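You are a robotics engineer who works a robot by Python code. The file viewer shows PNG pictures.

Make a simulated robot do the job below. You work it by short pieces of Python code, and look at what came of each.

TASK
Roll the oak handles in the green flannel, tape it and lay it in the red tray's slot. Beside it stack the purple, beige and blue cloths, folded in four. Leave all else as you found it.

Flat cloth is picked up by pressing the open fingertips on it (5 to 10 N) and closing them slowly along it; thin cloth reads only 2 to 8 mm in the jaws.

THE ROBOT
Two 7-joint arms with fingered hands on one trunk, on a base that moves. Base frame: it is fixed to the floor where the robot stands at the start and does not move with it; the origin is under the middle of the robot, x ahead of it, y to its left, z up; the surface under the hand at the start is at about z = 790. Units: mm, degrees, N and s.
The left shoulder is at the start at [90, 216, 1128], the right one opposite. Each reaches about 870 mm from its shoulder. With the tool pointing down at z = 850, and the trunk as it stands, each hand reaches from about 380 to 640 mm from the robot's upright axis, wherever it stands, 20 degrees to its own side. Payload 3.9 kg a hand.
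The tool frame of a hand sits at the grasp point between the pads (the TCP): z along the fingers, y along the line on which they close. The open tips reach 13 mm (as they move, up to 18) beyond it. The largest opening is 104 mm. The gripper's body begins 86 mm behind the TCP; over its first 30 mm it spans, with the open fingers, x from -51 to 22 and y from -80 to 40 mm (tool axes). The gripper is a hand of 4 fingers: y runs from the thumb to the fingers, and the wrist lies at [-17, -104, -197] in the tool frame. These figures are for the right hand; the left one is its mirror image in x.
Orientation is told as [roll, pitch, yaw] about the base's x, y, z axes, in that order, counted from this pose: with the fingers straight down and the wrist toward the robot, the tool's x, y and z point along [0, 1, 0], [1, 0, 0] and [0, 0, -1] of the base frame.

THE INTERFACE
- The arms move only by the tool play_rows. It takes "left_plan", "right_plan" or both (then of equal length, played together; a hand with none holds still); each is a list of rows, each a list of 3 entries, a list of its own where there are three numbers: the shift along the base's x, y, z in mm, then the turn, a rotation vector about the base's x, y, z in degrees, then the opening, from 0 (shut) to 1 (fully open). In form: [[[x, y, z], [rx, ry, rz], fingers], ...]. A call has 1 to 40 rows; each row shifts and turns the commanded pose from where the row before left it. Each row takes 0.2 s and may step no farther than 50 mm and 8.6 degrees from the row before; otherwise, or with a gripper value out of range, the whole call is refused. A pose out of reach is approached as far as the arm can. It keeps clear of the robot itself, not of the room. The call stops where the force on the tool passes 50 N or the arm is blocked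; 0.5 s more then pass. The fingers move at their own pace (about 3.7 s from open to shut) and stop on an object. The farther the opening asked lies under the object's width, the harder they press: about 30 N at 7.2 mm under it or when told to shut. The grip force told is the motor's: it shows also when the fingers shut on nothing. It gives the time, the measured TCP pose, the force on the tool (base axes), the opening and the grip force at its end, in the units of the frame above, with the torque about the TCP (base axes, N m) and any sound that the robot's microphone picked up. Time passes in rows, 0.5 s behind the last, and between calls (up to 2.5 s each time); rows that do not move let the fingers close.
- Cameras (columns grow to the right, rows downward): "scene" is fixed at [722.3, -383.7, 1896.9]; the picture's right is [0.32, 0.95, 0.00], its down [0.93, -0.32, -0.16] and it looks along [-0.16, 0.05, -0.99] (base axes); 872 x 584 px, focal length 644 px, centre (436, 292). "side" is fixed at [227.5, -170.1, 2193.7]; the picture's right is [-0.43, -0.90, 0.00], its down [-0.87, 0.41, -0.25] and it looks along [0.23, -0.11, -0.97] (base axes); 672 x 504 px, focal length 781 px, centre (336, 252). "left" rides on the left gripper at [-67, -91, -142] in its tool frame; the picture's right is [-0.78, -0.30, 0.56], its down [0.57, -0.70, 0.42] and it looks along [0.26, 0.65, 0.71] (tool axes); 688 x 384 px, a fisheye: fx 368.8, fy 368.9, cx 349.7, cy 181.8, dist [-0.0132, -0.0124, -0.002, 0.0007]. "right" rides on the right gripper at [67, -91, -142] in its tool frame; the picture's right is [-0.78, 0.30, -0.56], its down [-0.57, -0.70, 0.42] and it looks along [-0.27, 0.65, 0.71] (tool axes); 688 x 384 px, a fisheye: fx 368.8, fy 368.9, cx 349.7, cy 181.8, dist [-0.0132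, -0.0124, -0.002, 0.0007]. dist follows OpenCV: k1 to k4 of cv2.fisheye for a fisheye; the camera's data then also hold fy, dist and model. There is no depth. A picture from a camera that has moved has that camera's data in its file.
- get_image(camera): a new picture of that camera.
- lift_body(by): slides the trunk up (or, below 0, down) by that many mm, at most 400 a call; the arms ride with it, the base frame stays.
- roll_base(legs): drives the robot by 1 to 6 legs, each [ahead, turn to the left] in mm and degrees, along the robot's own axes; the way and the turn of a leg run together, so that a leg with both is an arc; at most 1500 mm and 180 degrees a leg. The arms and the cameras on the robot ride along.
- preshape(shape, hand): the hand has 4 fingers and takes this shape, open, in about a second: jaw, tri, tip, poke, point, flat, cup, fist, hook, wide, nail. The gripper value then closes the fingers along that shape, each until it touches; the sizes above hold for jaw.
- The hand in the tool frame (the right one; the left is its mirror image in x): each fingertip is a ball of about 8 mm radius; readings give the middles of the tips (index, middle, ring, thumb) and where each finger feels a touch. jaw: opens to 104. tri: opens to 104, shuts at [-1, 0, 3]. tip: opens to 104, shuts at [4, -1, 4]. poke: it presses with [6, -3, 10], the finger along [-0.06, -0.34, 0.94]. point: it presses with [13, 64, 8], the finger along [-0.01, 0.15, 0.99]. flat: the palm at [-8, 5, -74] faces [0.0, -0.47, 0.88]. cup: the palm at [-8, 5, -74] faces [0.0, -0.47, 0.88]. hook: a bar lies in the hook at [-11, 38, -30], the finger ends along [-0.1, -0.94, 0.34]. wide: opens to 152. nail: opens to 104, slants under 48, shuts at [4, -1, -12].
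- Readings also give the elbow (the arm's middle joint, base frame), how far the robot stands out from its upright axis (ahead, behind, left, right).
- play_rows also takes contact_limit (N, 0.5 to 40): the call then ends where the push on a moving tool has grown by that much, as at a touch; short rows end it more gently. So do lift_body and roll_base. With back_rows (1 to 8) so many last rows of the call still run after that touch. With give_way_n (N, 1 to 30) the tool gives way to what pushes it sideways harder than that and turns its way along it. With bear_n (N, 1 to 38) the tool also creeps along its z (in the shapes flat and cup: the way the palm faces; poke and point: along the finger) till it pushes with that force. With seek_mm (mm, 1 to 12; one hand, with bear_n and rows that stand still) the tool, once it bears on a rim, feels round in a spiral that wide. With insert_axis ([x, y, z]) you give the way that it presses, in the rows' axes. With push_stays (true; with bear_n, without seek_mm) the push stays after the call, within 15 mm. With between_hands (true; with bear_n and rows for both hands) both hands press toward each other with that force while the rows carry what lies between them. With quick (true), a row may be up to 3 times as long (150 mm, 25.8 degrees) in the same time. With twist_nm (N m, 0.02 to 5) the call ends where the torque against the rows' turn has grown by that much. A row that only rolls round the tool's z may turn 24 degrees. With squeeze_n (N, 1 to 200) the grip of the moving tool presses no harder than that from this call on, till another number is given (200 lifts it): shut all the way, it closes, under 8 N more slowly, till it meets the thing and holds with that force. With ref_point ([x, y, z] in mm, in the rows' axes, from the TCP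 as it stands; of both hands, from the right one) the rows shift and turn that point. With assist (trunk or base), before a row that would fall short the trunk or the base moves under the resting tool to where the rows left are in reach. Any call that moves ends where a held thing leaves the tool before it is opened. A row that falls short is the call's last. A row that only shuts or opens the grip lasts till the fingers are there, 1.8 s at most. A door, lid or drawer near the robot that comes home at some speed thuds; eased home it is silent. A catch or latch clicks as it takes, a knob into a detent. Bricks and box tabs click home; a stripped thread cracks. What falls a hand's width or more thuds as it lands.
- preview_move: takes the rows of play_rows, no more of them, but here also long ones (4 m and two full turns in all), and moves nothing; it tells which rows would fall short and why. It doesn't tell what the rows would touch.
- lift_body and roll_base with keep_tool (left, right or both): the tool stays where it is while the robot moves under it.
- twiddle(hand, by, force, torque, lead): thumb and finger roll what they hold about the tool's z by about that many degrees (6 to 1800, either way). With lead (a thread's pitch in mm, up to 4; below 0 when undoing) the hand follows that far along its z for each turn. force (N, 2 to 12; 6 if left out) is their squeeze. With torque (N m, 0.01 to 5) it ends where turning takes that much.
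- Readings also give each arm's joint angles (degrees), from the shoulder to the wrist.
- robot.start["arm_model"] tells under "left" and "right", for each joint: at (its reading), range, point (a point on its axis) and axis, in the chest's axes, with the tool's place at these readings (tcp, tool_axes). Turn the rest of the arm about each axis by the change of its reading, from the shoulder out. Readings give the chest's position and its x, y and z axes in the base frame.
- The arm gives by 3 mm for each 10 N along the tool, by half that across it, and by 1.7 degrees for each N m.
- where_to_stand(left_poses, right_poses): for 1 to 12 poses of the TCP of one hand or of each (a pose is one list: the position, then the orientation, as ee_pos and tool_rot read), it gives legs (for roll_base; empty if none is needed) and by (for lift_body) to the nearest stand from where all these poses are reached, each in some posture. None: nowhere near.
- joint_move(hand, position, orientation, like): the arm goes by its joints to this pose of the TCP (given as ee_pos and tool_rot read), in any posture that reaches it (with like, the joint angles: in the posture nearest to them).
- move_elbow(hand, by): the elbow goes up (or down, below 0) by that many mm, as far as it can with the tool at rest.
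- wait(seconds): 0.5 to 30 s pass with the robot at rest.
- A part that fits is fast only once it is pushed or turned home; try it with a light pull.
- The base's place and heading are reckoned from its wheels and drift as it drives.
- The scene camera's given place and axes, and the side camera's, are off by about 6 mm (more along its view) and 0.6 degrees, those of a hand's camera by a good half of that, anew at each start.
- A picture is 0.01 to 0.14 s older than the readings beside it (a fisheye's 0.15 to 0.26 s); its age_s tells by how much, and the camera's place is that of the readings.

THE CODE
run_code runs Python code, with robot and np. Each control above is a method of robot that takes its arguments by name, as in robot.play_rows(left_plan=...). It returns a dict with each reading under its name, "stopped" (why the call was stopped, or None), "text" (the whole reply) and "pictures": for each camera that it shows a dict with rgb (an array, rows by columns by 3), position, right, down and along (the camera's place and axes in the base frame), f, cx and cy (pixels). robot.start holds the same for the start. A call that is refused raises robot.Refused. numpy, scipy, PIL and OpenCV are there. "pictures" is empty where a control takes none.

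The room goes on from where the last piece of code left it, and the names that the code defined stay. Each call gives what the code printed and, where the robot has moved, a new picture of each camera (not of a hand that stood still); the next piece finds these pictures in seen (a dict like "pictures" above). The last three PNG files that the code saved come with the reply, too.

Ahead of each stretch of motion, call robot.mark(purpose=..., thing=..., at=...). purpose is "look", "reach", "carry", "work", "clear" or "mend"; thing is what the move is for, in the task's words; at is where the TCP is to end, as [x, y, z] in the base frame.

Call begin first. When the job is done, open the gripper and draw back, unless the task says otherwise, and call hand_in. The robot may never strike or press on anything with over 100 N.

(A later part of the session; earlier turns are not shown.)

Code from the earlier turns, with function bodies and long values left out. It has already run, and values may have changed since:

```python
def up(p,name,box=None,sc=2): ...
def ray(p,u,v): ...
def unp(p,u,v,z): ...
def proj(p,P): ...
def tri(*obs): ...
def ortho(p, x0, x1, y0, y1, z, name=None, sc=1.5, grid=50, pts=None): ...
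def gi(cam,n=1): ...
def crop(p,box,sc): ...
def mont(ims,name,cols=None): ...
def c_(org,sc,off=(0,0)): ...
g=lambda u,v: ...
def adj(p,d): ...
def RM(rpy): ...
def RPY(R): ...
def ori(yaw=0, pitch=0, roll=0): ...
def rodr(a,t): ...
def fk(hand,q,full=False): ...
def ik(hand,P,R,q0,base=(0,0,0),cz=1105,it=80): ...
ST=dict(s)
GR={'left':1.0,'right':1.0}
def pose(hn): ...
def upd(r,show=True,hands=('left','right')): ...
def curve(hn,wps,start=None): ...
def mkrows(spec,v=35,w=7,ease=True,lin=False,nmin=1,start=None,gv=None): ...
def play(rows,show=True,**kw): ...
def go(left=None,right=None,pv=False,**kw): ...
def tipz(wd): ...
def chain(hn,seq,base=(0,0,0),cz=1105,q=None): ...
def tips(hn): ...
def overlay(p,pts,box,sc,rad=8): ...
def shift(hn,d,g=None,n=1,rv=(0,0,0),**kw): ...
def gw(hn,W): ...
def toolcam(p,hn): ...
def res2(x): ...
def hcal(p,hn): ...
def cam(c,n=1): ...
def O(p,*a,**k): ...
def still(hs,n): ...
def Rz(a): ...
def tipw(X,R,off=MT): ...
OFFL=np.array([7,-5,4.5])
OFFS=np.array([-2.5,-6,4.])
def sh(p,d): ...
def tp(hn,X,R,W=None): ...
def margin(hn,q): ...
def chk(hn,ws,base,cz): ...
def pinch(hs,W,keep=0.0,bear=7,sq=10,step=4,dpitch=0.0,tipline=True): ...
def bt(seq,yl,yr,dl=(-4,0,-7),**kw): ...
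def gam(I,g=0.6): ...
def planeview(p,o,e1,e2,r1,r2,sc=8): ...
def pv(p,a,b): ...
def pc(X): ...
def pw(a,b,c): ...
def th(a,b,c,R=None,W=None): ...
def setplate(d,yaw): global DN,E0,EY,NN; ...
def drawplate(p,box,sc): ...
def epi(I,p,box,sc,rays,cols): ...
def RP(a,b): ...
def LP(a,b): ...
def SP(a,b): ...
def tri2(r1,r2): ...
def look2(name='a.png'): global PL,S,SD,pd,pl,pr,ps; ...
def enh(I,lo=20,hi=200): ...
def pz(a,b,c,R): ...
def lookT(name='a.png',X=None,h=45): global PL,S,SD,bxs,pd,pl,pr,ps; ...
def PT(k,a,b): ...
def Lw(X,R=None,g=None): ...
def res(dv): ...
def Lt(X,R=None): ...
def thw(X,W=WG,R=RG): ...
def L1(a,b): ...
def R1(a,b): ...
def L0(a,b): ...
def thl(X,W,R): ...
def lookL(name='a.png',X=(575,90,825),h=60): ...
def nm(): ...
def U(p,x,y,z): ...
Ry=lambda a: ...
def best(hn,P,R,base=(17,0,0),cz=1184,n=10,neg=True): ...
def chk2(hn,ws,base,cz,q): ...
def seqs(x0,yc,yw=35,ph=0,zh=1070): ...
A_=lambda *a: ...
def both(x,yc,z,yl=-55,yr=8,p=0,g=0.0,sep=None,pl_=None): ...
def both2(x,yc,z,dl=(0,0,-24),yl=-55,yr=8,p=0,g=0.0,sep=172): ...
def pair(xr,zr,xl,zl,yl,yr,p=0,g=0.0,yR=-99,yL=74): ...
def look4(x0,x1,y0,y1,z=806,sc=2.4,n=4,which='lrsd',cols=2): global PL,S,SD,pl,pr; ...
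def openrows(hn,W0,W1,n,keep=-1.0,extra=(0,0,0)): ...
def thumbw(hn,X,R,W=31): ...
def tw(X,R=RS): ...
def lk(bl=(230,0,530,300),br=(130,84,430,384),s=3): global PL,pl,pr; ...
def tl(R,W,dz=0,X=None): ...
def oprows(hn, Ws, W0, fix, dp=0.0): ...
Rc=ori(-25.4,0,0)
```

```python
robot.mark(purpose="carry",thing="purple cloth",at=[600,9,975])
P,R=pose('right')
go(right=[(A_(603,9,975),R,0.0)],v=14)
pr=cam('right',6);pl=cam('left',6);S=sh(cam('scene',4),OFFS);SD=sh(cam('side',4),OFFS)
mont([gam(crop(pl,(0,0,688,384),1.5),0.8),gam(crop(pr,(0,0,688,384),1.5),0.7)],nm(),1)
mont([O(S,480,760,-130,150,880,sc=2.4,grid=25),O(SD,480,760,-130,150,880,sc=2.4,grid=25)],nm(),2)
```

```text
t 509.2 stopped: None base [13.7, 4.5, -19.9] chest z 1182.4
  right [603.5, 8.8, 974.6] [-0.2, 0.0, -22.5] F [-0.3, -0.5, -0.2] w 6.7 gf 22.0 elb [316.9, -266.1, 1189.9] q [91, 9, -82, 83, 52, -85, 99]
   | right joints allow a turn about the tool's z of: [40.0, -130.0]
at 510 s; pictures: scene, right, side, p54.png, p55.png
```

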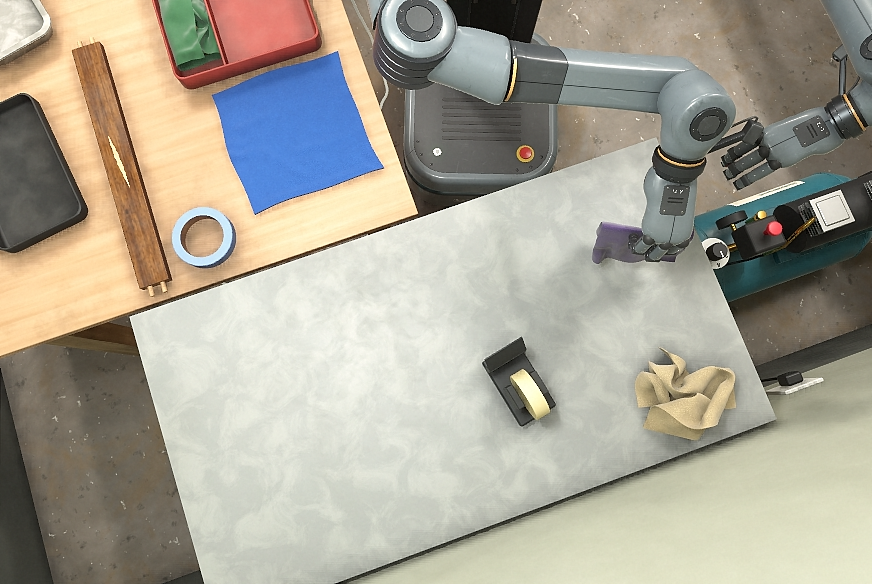

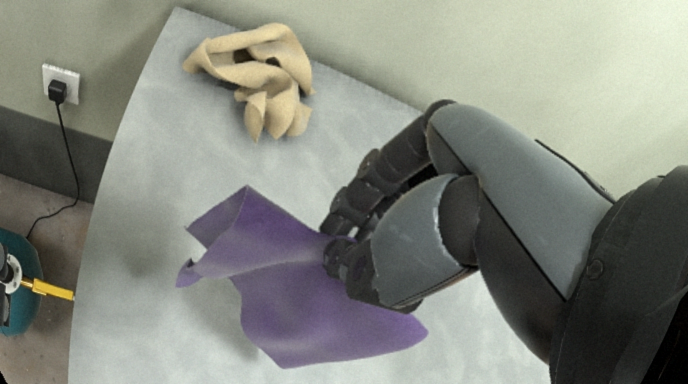

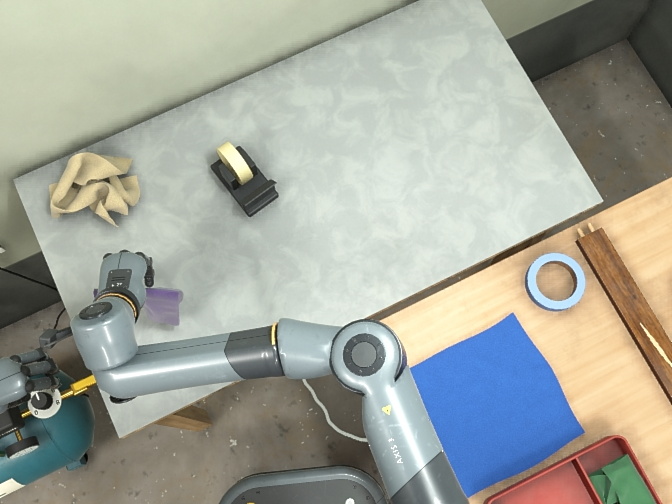

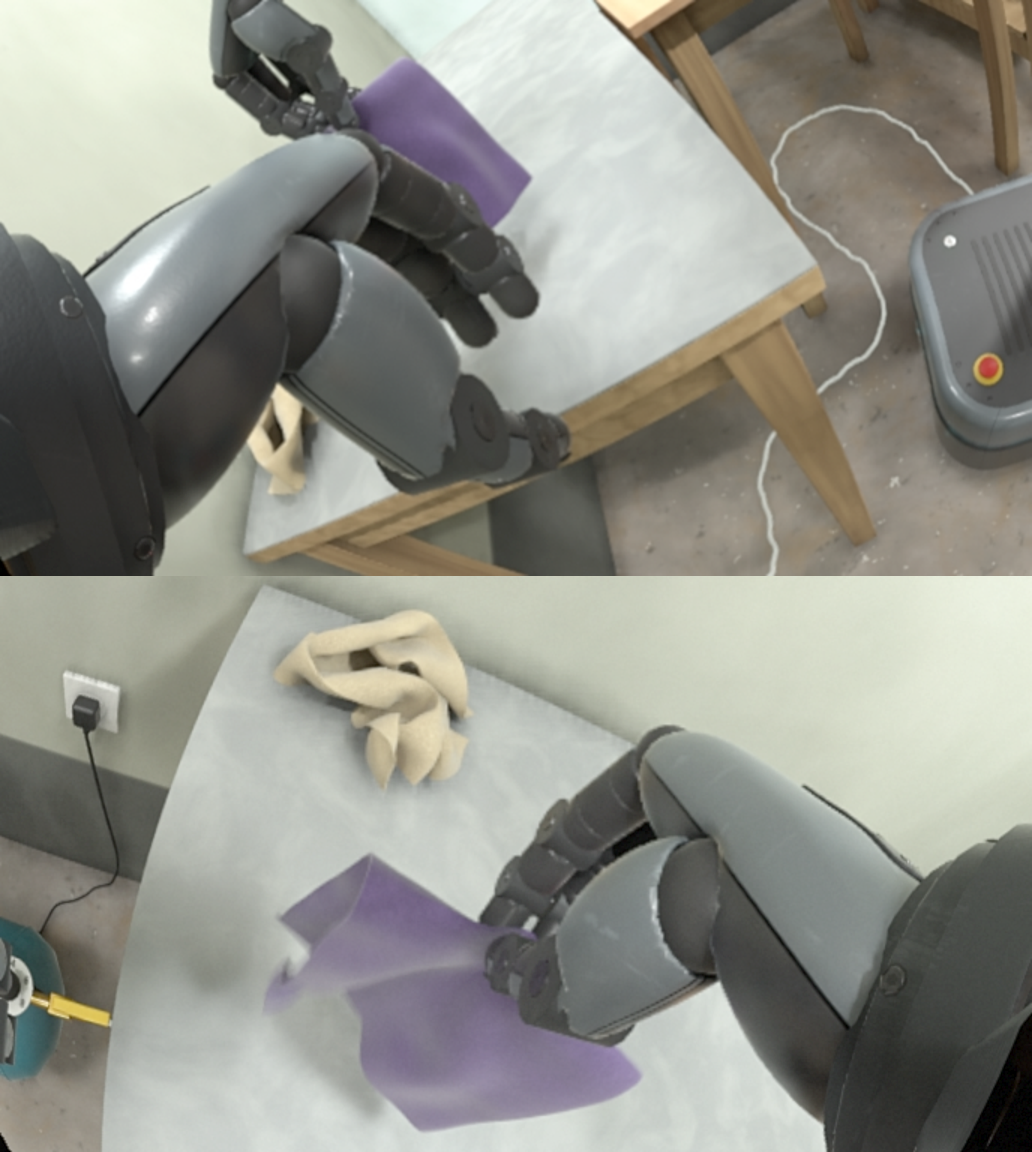

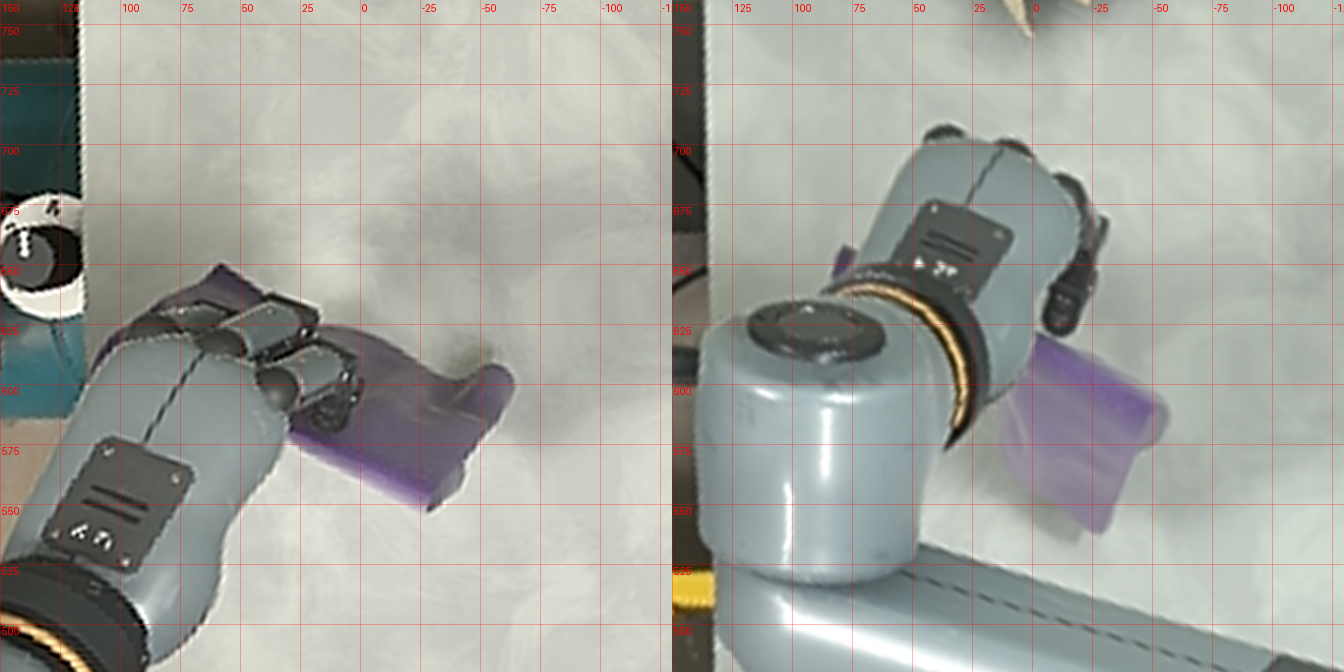

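```python
pr=cam('right',10);pl=cam('left',10)
mont([gam(crop(pr,(150,160,450,384),4),0.6)],nm(),1)
mont([gam(crop(pl,(180,10,400,180),5),0.8)],nm(),1)
```

```text
at 511 s; pictures: p56.png, p57.png
```

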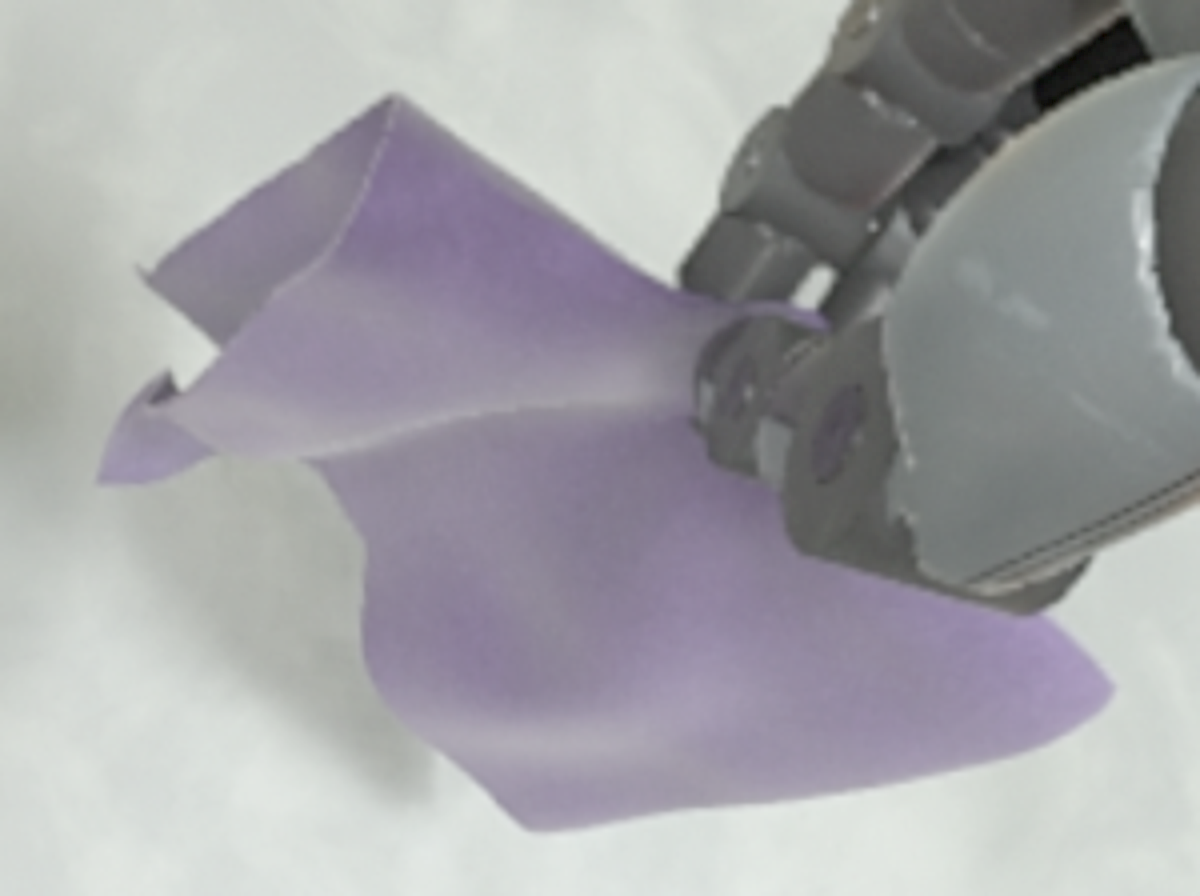

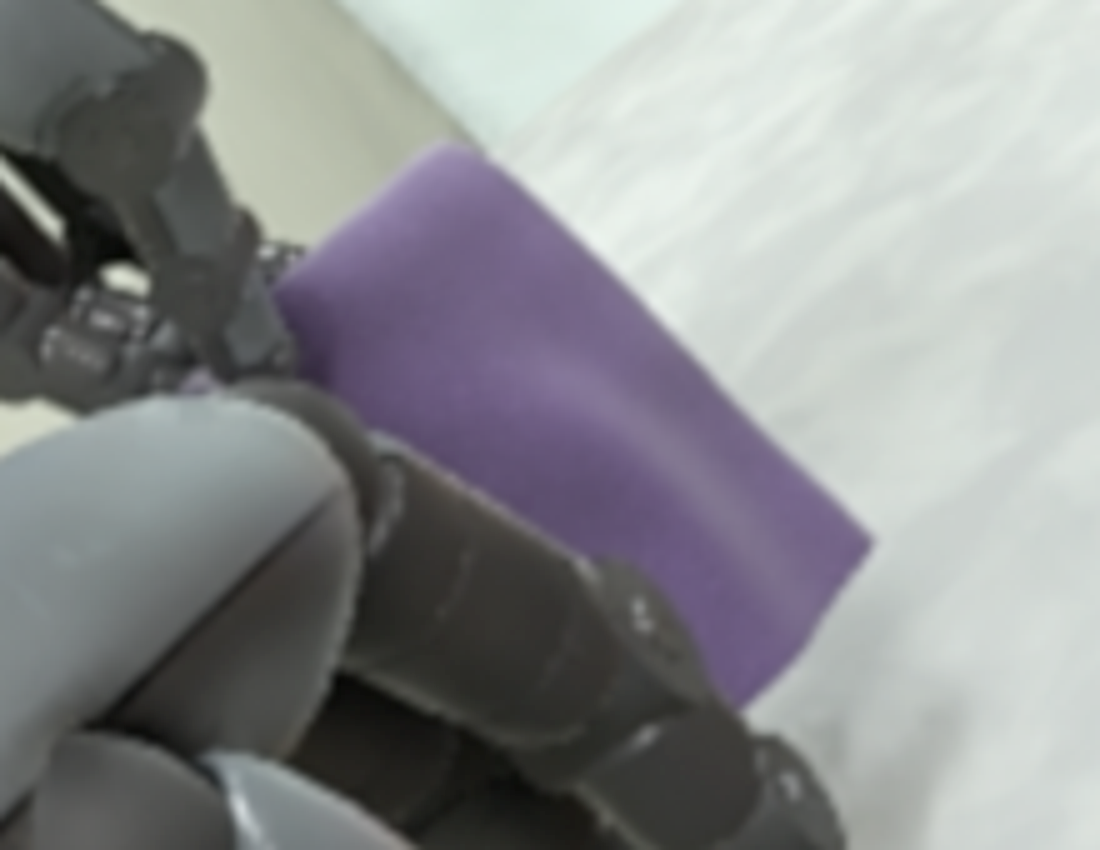

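```python
robot.mark(purpose="carry",thing="purple cloth",at=[-100,-460,805])
r=upd(robot.roll_base(legs=[[0,-70]]))
pr=cam('right',6);pl=cam('left',6);S=sh(cam('scene',4),OFFS);SD=sh(cam('side',4),OFFS);PL=sh(pl,OFFL)
mont([gam(crop(pl,(0,0,688,384),1.5),0.8),gam(crop(pr,(0,0,688,384),1.5),0.7)],nm(),1)
mont([O(S,-120,400,-700,-280,820,sc=1.5,grid=50),O(SD,-120,400,-700,-280,820,sc=1.5,grid=50)],nm(),2)
```

```text
t 514.8 stopped: None base [15.2, 0.5, -90.7] chest z 1182.4
  left [391.4, -412.9, 912.2] [0.0, -11.8, -155.8] F [-0.1, 0.2, -0.1] w 36.3 gf 0.0 elb [460.9, -34.1, 997.9] q [-14, 47, 28, 118, 98, -89, -56]
  right [220.5, -549.8, 974.4] [-0.2, 0.0, -93.0] F [-0.4, 0.2, -0.2] w 6.2 gf 22.0 elb [-133.9, -370.9, 1189.1] q [91, 9, -82, 83, 52, -85, 99]
at 515 s; pictures: scene, right, left, side, p58.png, p59.png
```

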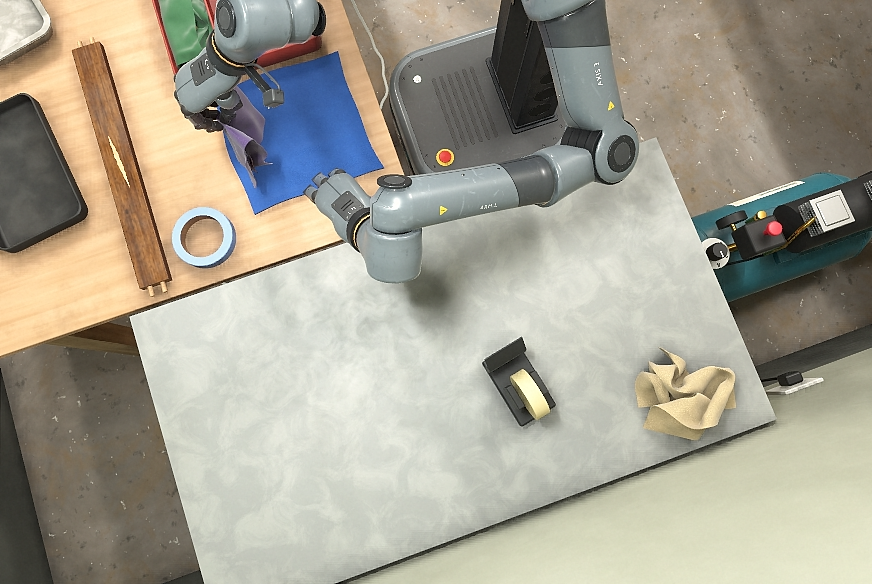

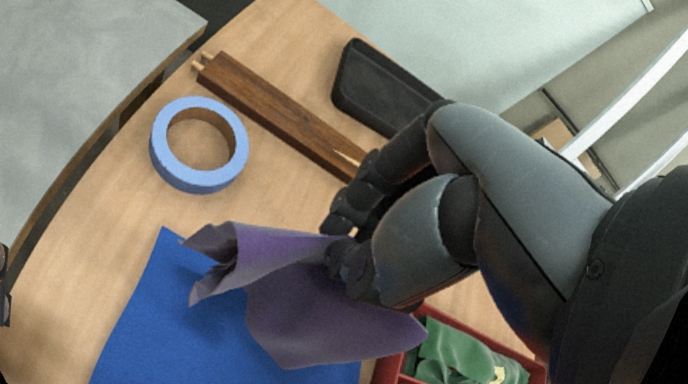

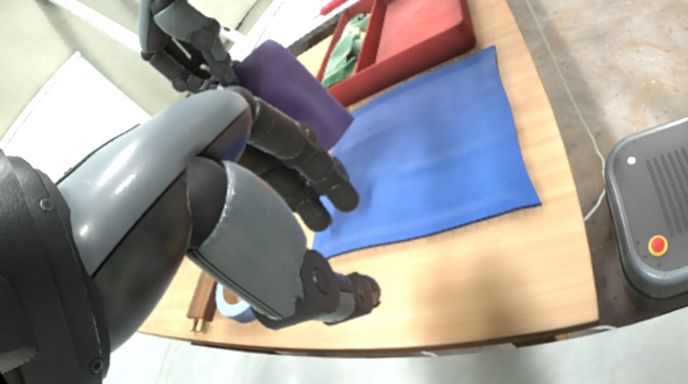

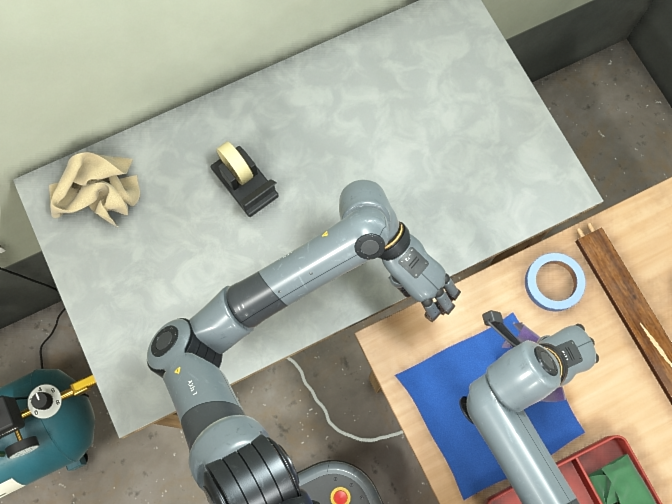

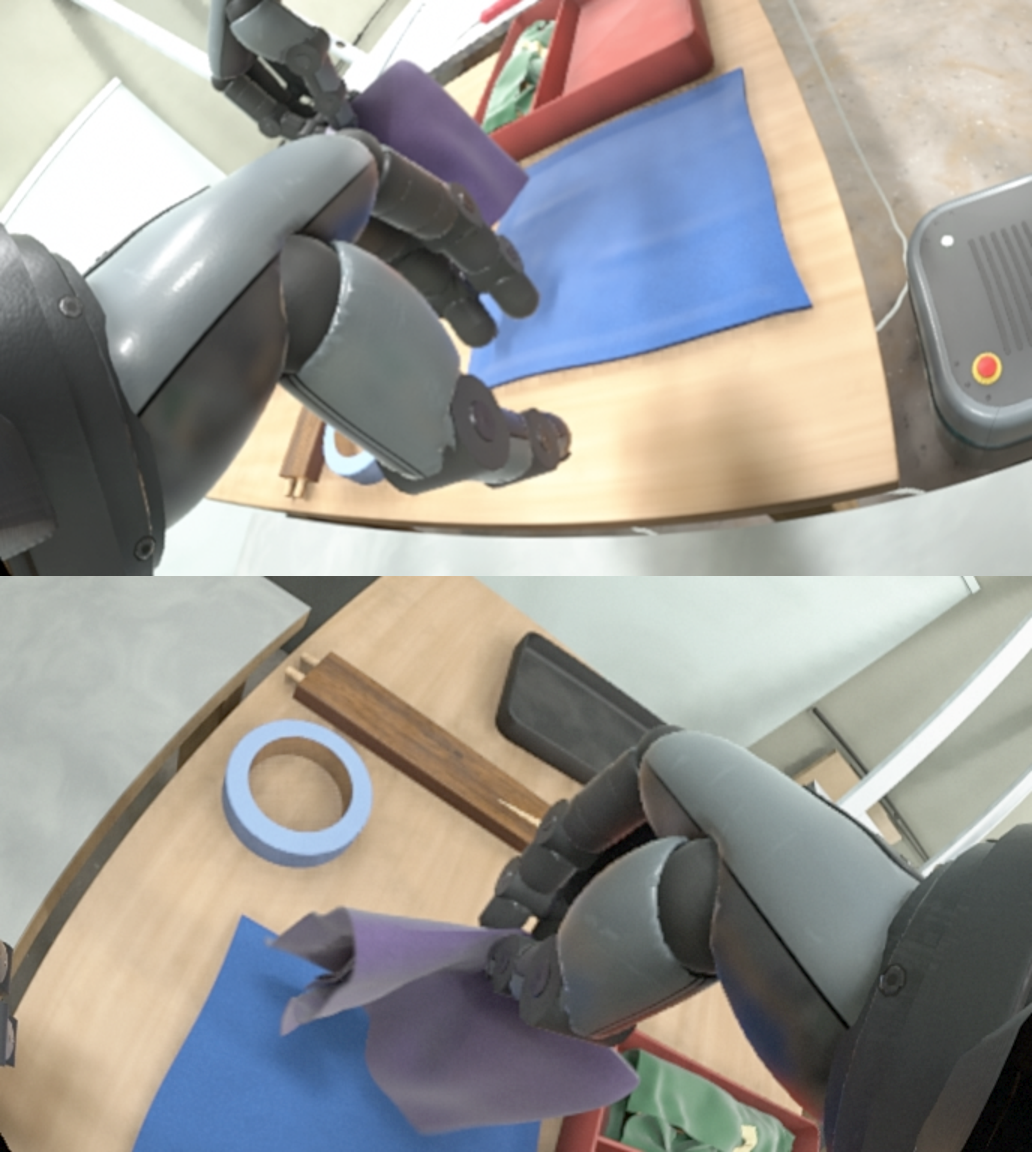

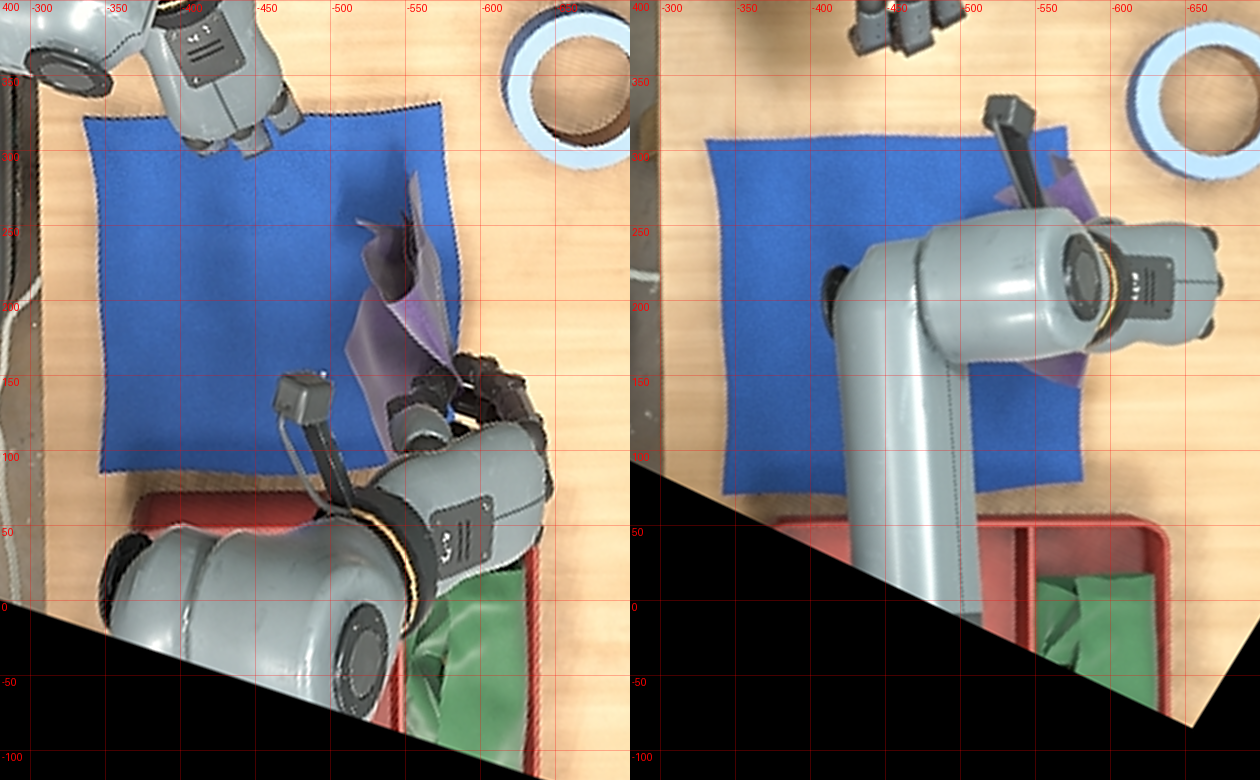

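```python
pr=cam('right',10);pl=cam('left',10);PL=sh(pl,OFFL)
mont([gam(crop(pr,(150,190,450,384),4),0.6),gam(crop(S,(190,70,300,210),5.5),0.7)],nm(),2)
mont([O(PL,-300,120,-680,-320,820,sc=1.6,grid=50),O(pr,-300,120,-680,-320,820,sc=1.6,grid=50)],nm(),2)
```

```text
at 516 s; pictures: p60.png, p61.png
```

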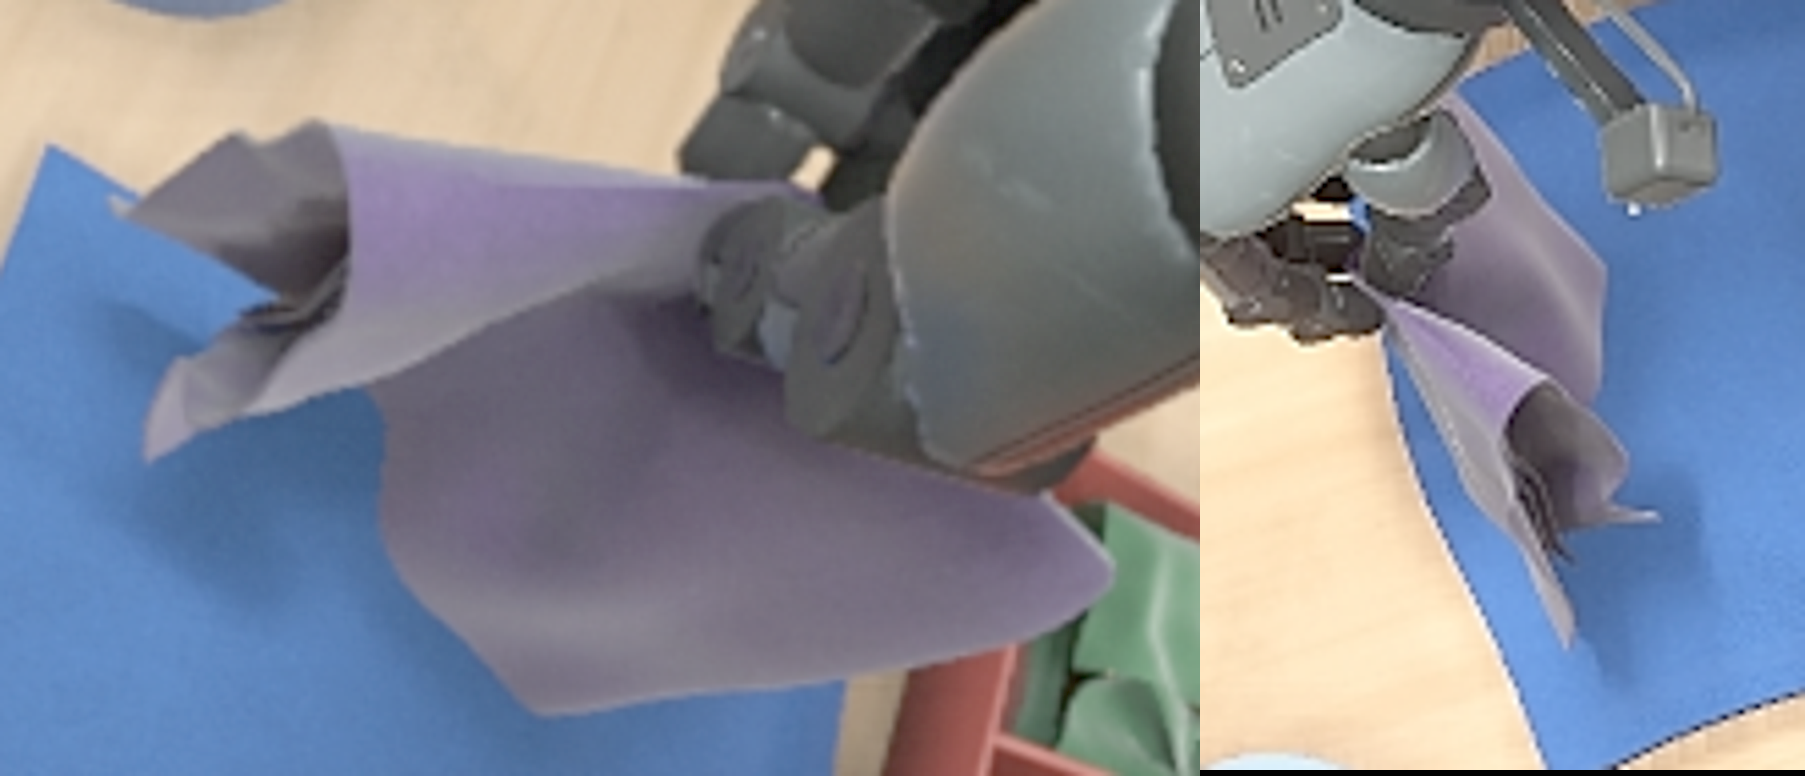

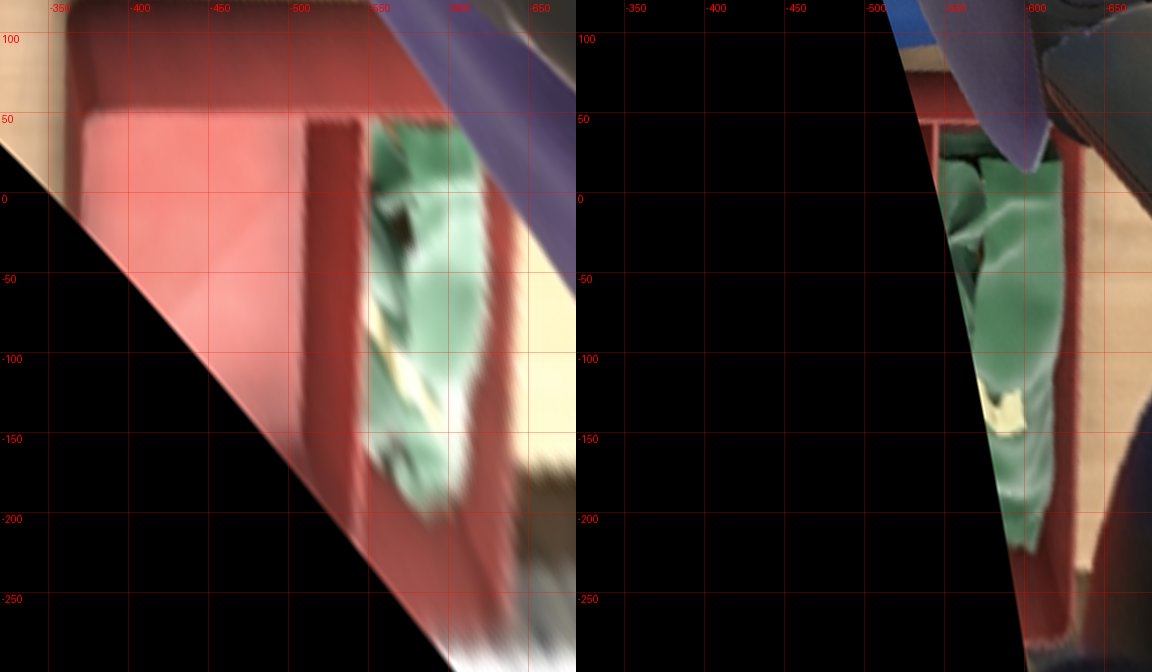

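```python
def rp(u,v): return (pr,150+u/4,190+v/4)
def sp(u,v): return (S,190+(u-1200)/5.5,70+v/5.5)
for nme,a,b in [('far corner',rp(110,202),sp(1573,647)),('near corner tip',rp(148,462),sp(1661,517)),('ridge end',rp(340,150),sp(1512,412)),('near mid bottom',rp(537,714),sp(1606,268)),('inner',rp(245,325),sp(1570,560))]:
    print(nme,tri(a,b))
print(pose('right')[0])
```

```text
far corner (array([ 295.8, -553.9,  849.2]), [3.5, 3.5])
near corner tip (array([ 266.8, -514.5,  852.6]), [1.8, 1.8])
ridge end (array([ 276.4, -529.8,  975.6]), [2.6, 2.6])
near mid bottom (array([ 165.2, -510.3,  816.9]), [0.2, 0.2])
inner (array([ 261.4, -550.2,  834.8]), [4.8, 4.8])
[ 220.5 -549.8  974.4]
at 516 s; pictures: none, as the robot has not moved
```

```python
print(tri(rp(537,714),(PL,353,118)),tri(sp(1606,268),(PL,353,118)))
print(tri(rp(1112,575),(PL,272,40)))
mont([gam(crop(pl,(200,10,400,180),5),0.7),gam(crop(SD,(480,290,620,430),6),0.7)],nm(),2)
```

```text
(array([ 176.1, -509.8,  838. ]), [3.3, 3.3]) (array([ 178.7, -509.2,  839.5]), [2.4, 2.4])
(array([ 141.2, -540.8,  956.2]), [2.0, 2.0])
at 516 s; pictures: p62.png
```

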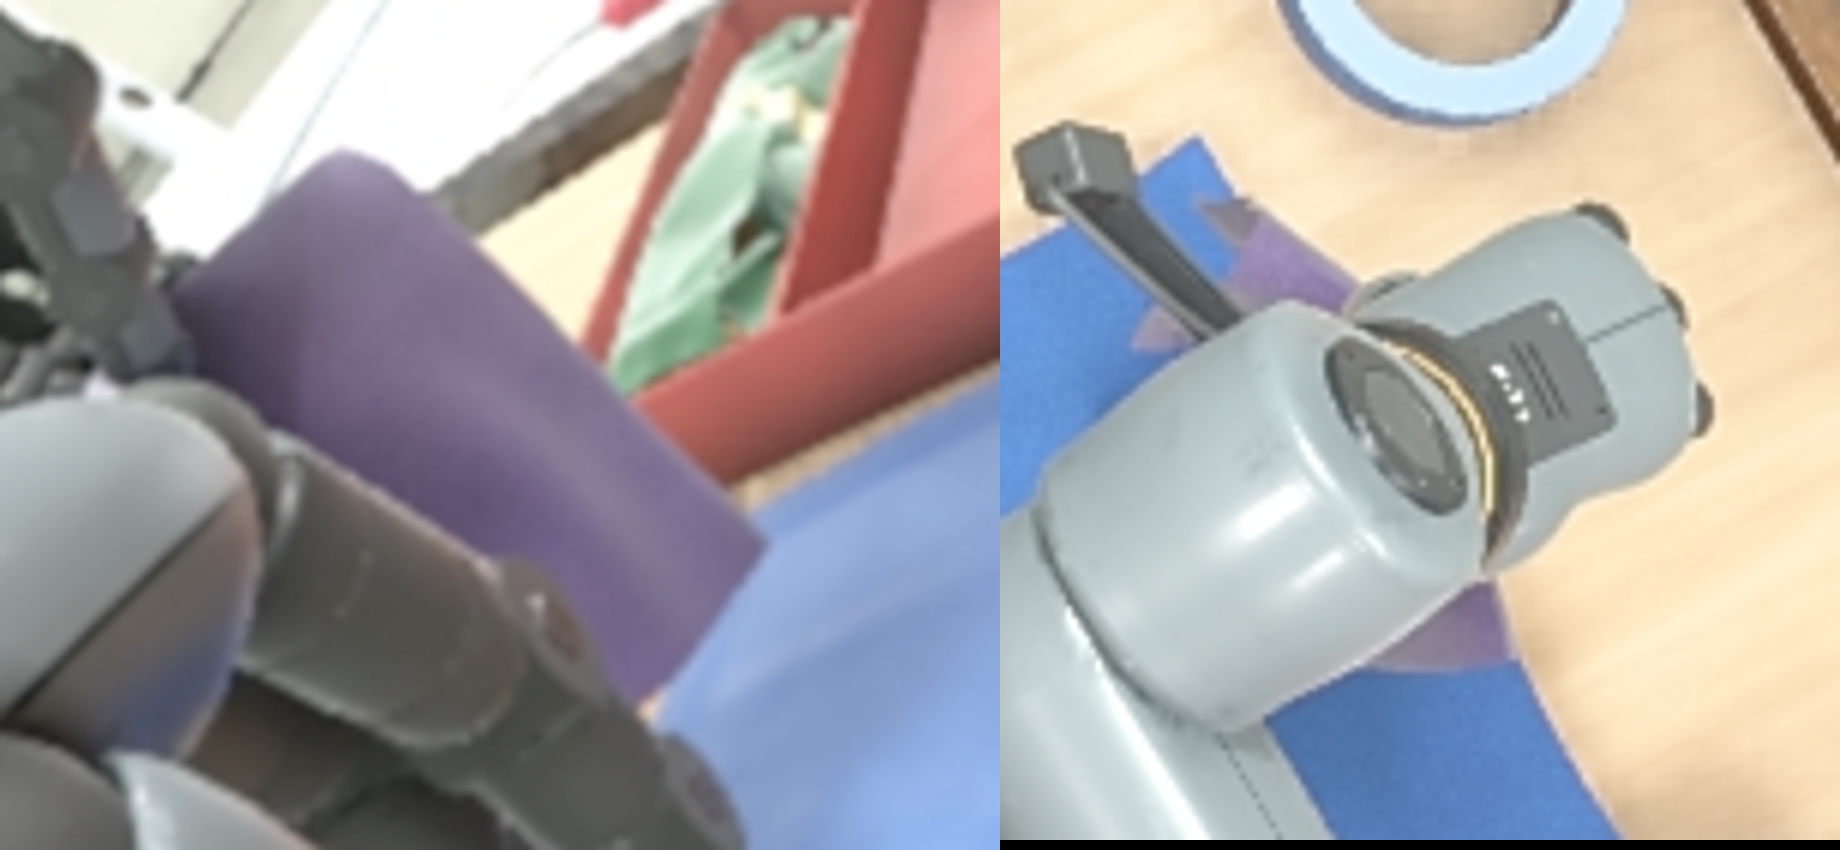

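```python
W1=[(A_(180,-490,965),ori(-45,0,0),0.0),(A_(135,-457,945),ori(0,0,0),0.0),(A_(70,-456,936),ori(0,-5,0),0.0),(A_(0,-456,912),ori(0,-15,0),0.0),(A_(-35,-455,882),ori(-2,-22,0),0.0)]
W2=[(A_(-55,-453,850),ori(-4,-27,0),0.0),(A_(-75,-451,822),ori(-6,-30,0),0.0),(A_(-108,-449,807),ori(-7,-30,0),0.0)]
go(right=W1+W2,pv=True)
print(chk2('right',W1+W2,(15.2,0.5,-90.7),1182.4,ST['right_joint angles']))
```

```text
24 rows: every row is in reach
right fingertips at the last pose, as now bent (base frame): [[-96.0, -442.0, 810.0], [-99.0, -461.0, 810.0], [-106.0, -479.0, 811.0], [-110.0, -449.0, 806.0]]
['e0 m35 j6 -60', 'e0 m33 j6 -50', 'e0 m25 j6 -50', 'e0 m22 j6 -48', 'e0 m25 j6 -51', 'e0 m28 j6 -56', 'e0 m32 j6 -61', 'e0 m35 j6 -66']
at 516 s; pictures: scene, side
```

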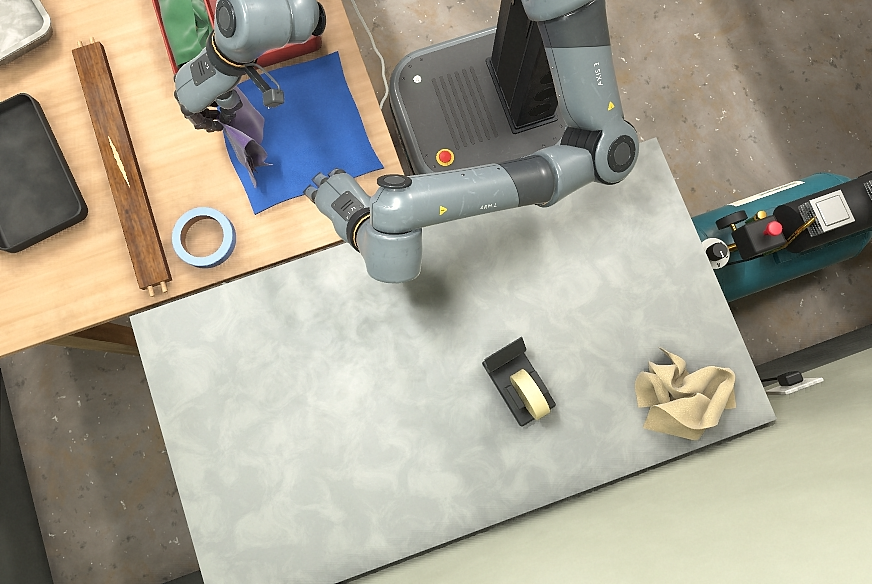

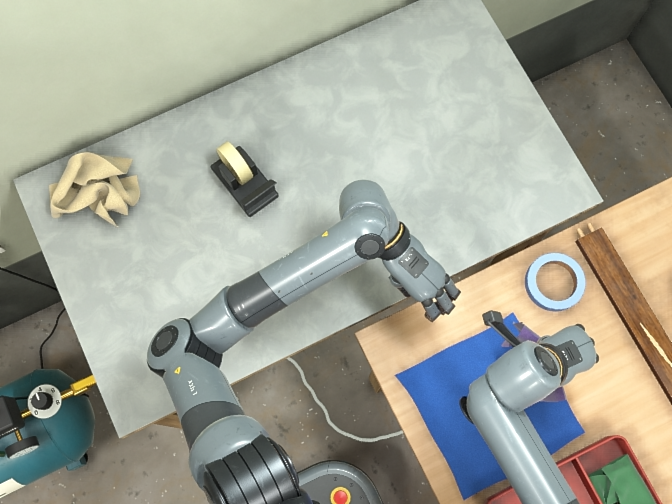

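```python
go(right=W1,v=16,w=5)
pr=cam('right',6);pl=cam('left',6);S=sh(cam('scene',4),OFFS);SD=sh(cam('side',4),OFFS);PL=sh(pl,OFFL)
mont([gam(crop(pl,(250,0,530,160),4),0.8),gam(crop(pr,(100,84,480,384),3),0.7)],nm(),1)
mont([O(S,-120,200,-650,-330,820,sc=2.2,grid=50),O(SD,-120,200,-650,-330,820,sc=2.2,grid=50)],nm(),2)
```

```text
t 523.1 stopped: None base [15.2, 0.5, -90.6] chest z 1182.8
  right [-35.1, -455.3, 882.2] [0.1, -21.9, -2.0] F [-0.2, 0.4, -0.7] w 6.2 gf 21.6 elb [-447.0, -238.2, 1142.9] q [50, 70, -64, 119, 124, -34, -60]
   | right joints allow a turn about the tool's z of: [10.0, -160.0]
at 524 s; pictures: scene, right, side, p63.png, p64.png
```

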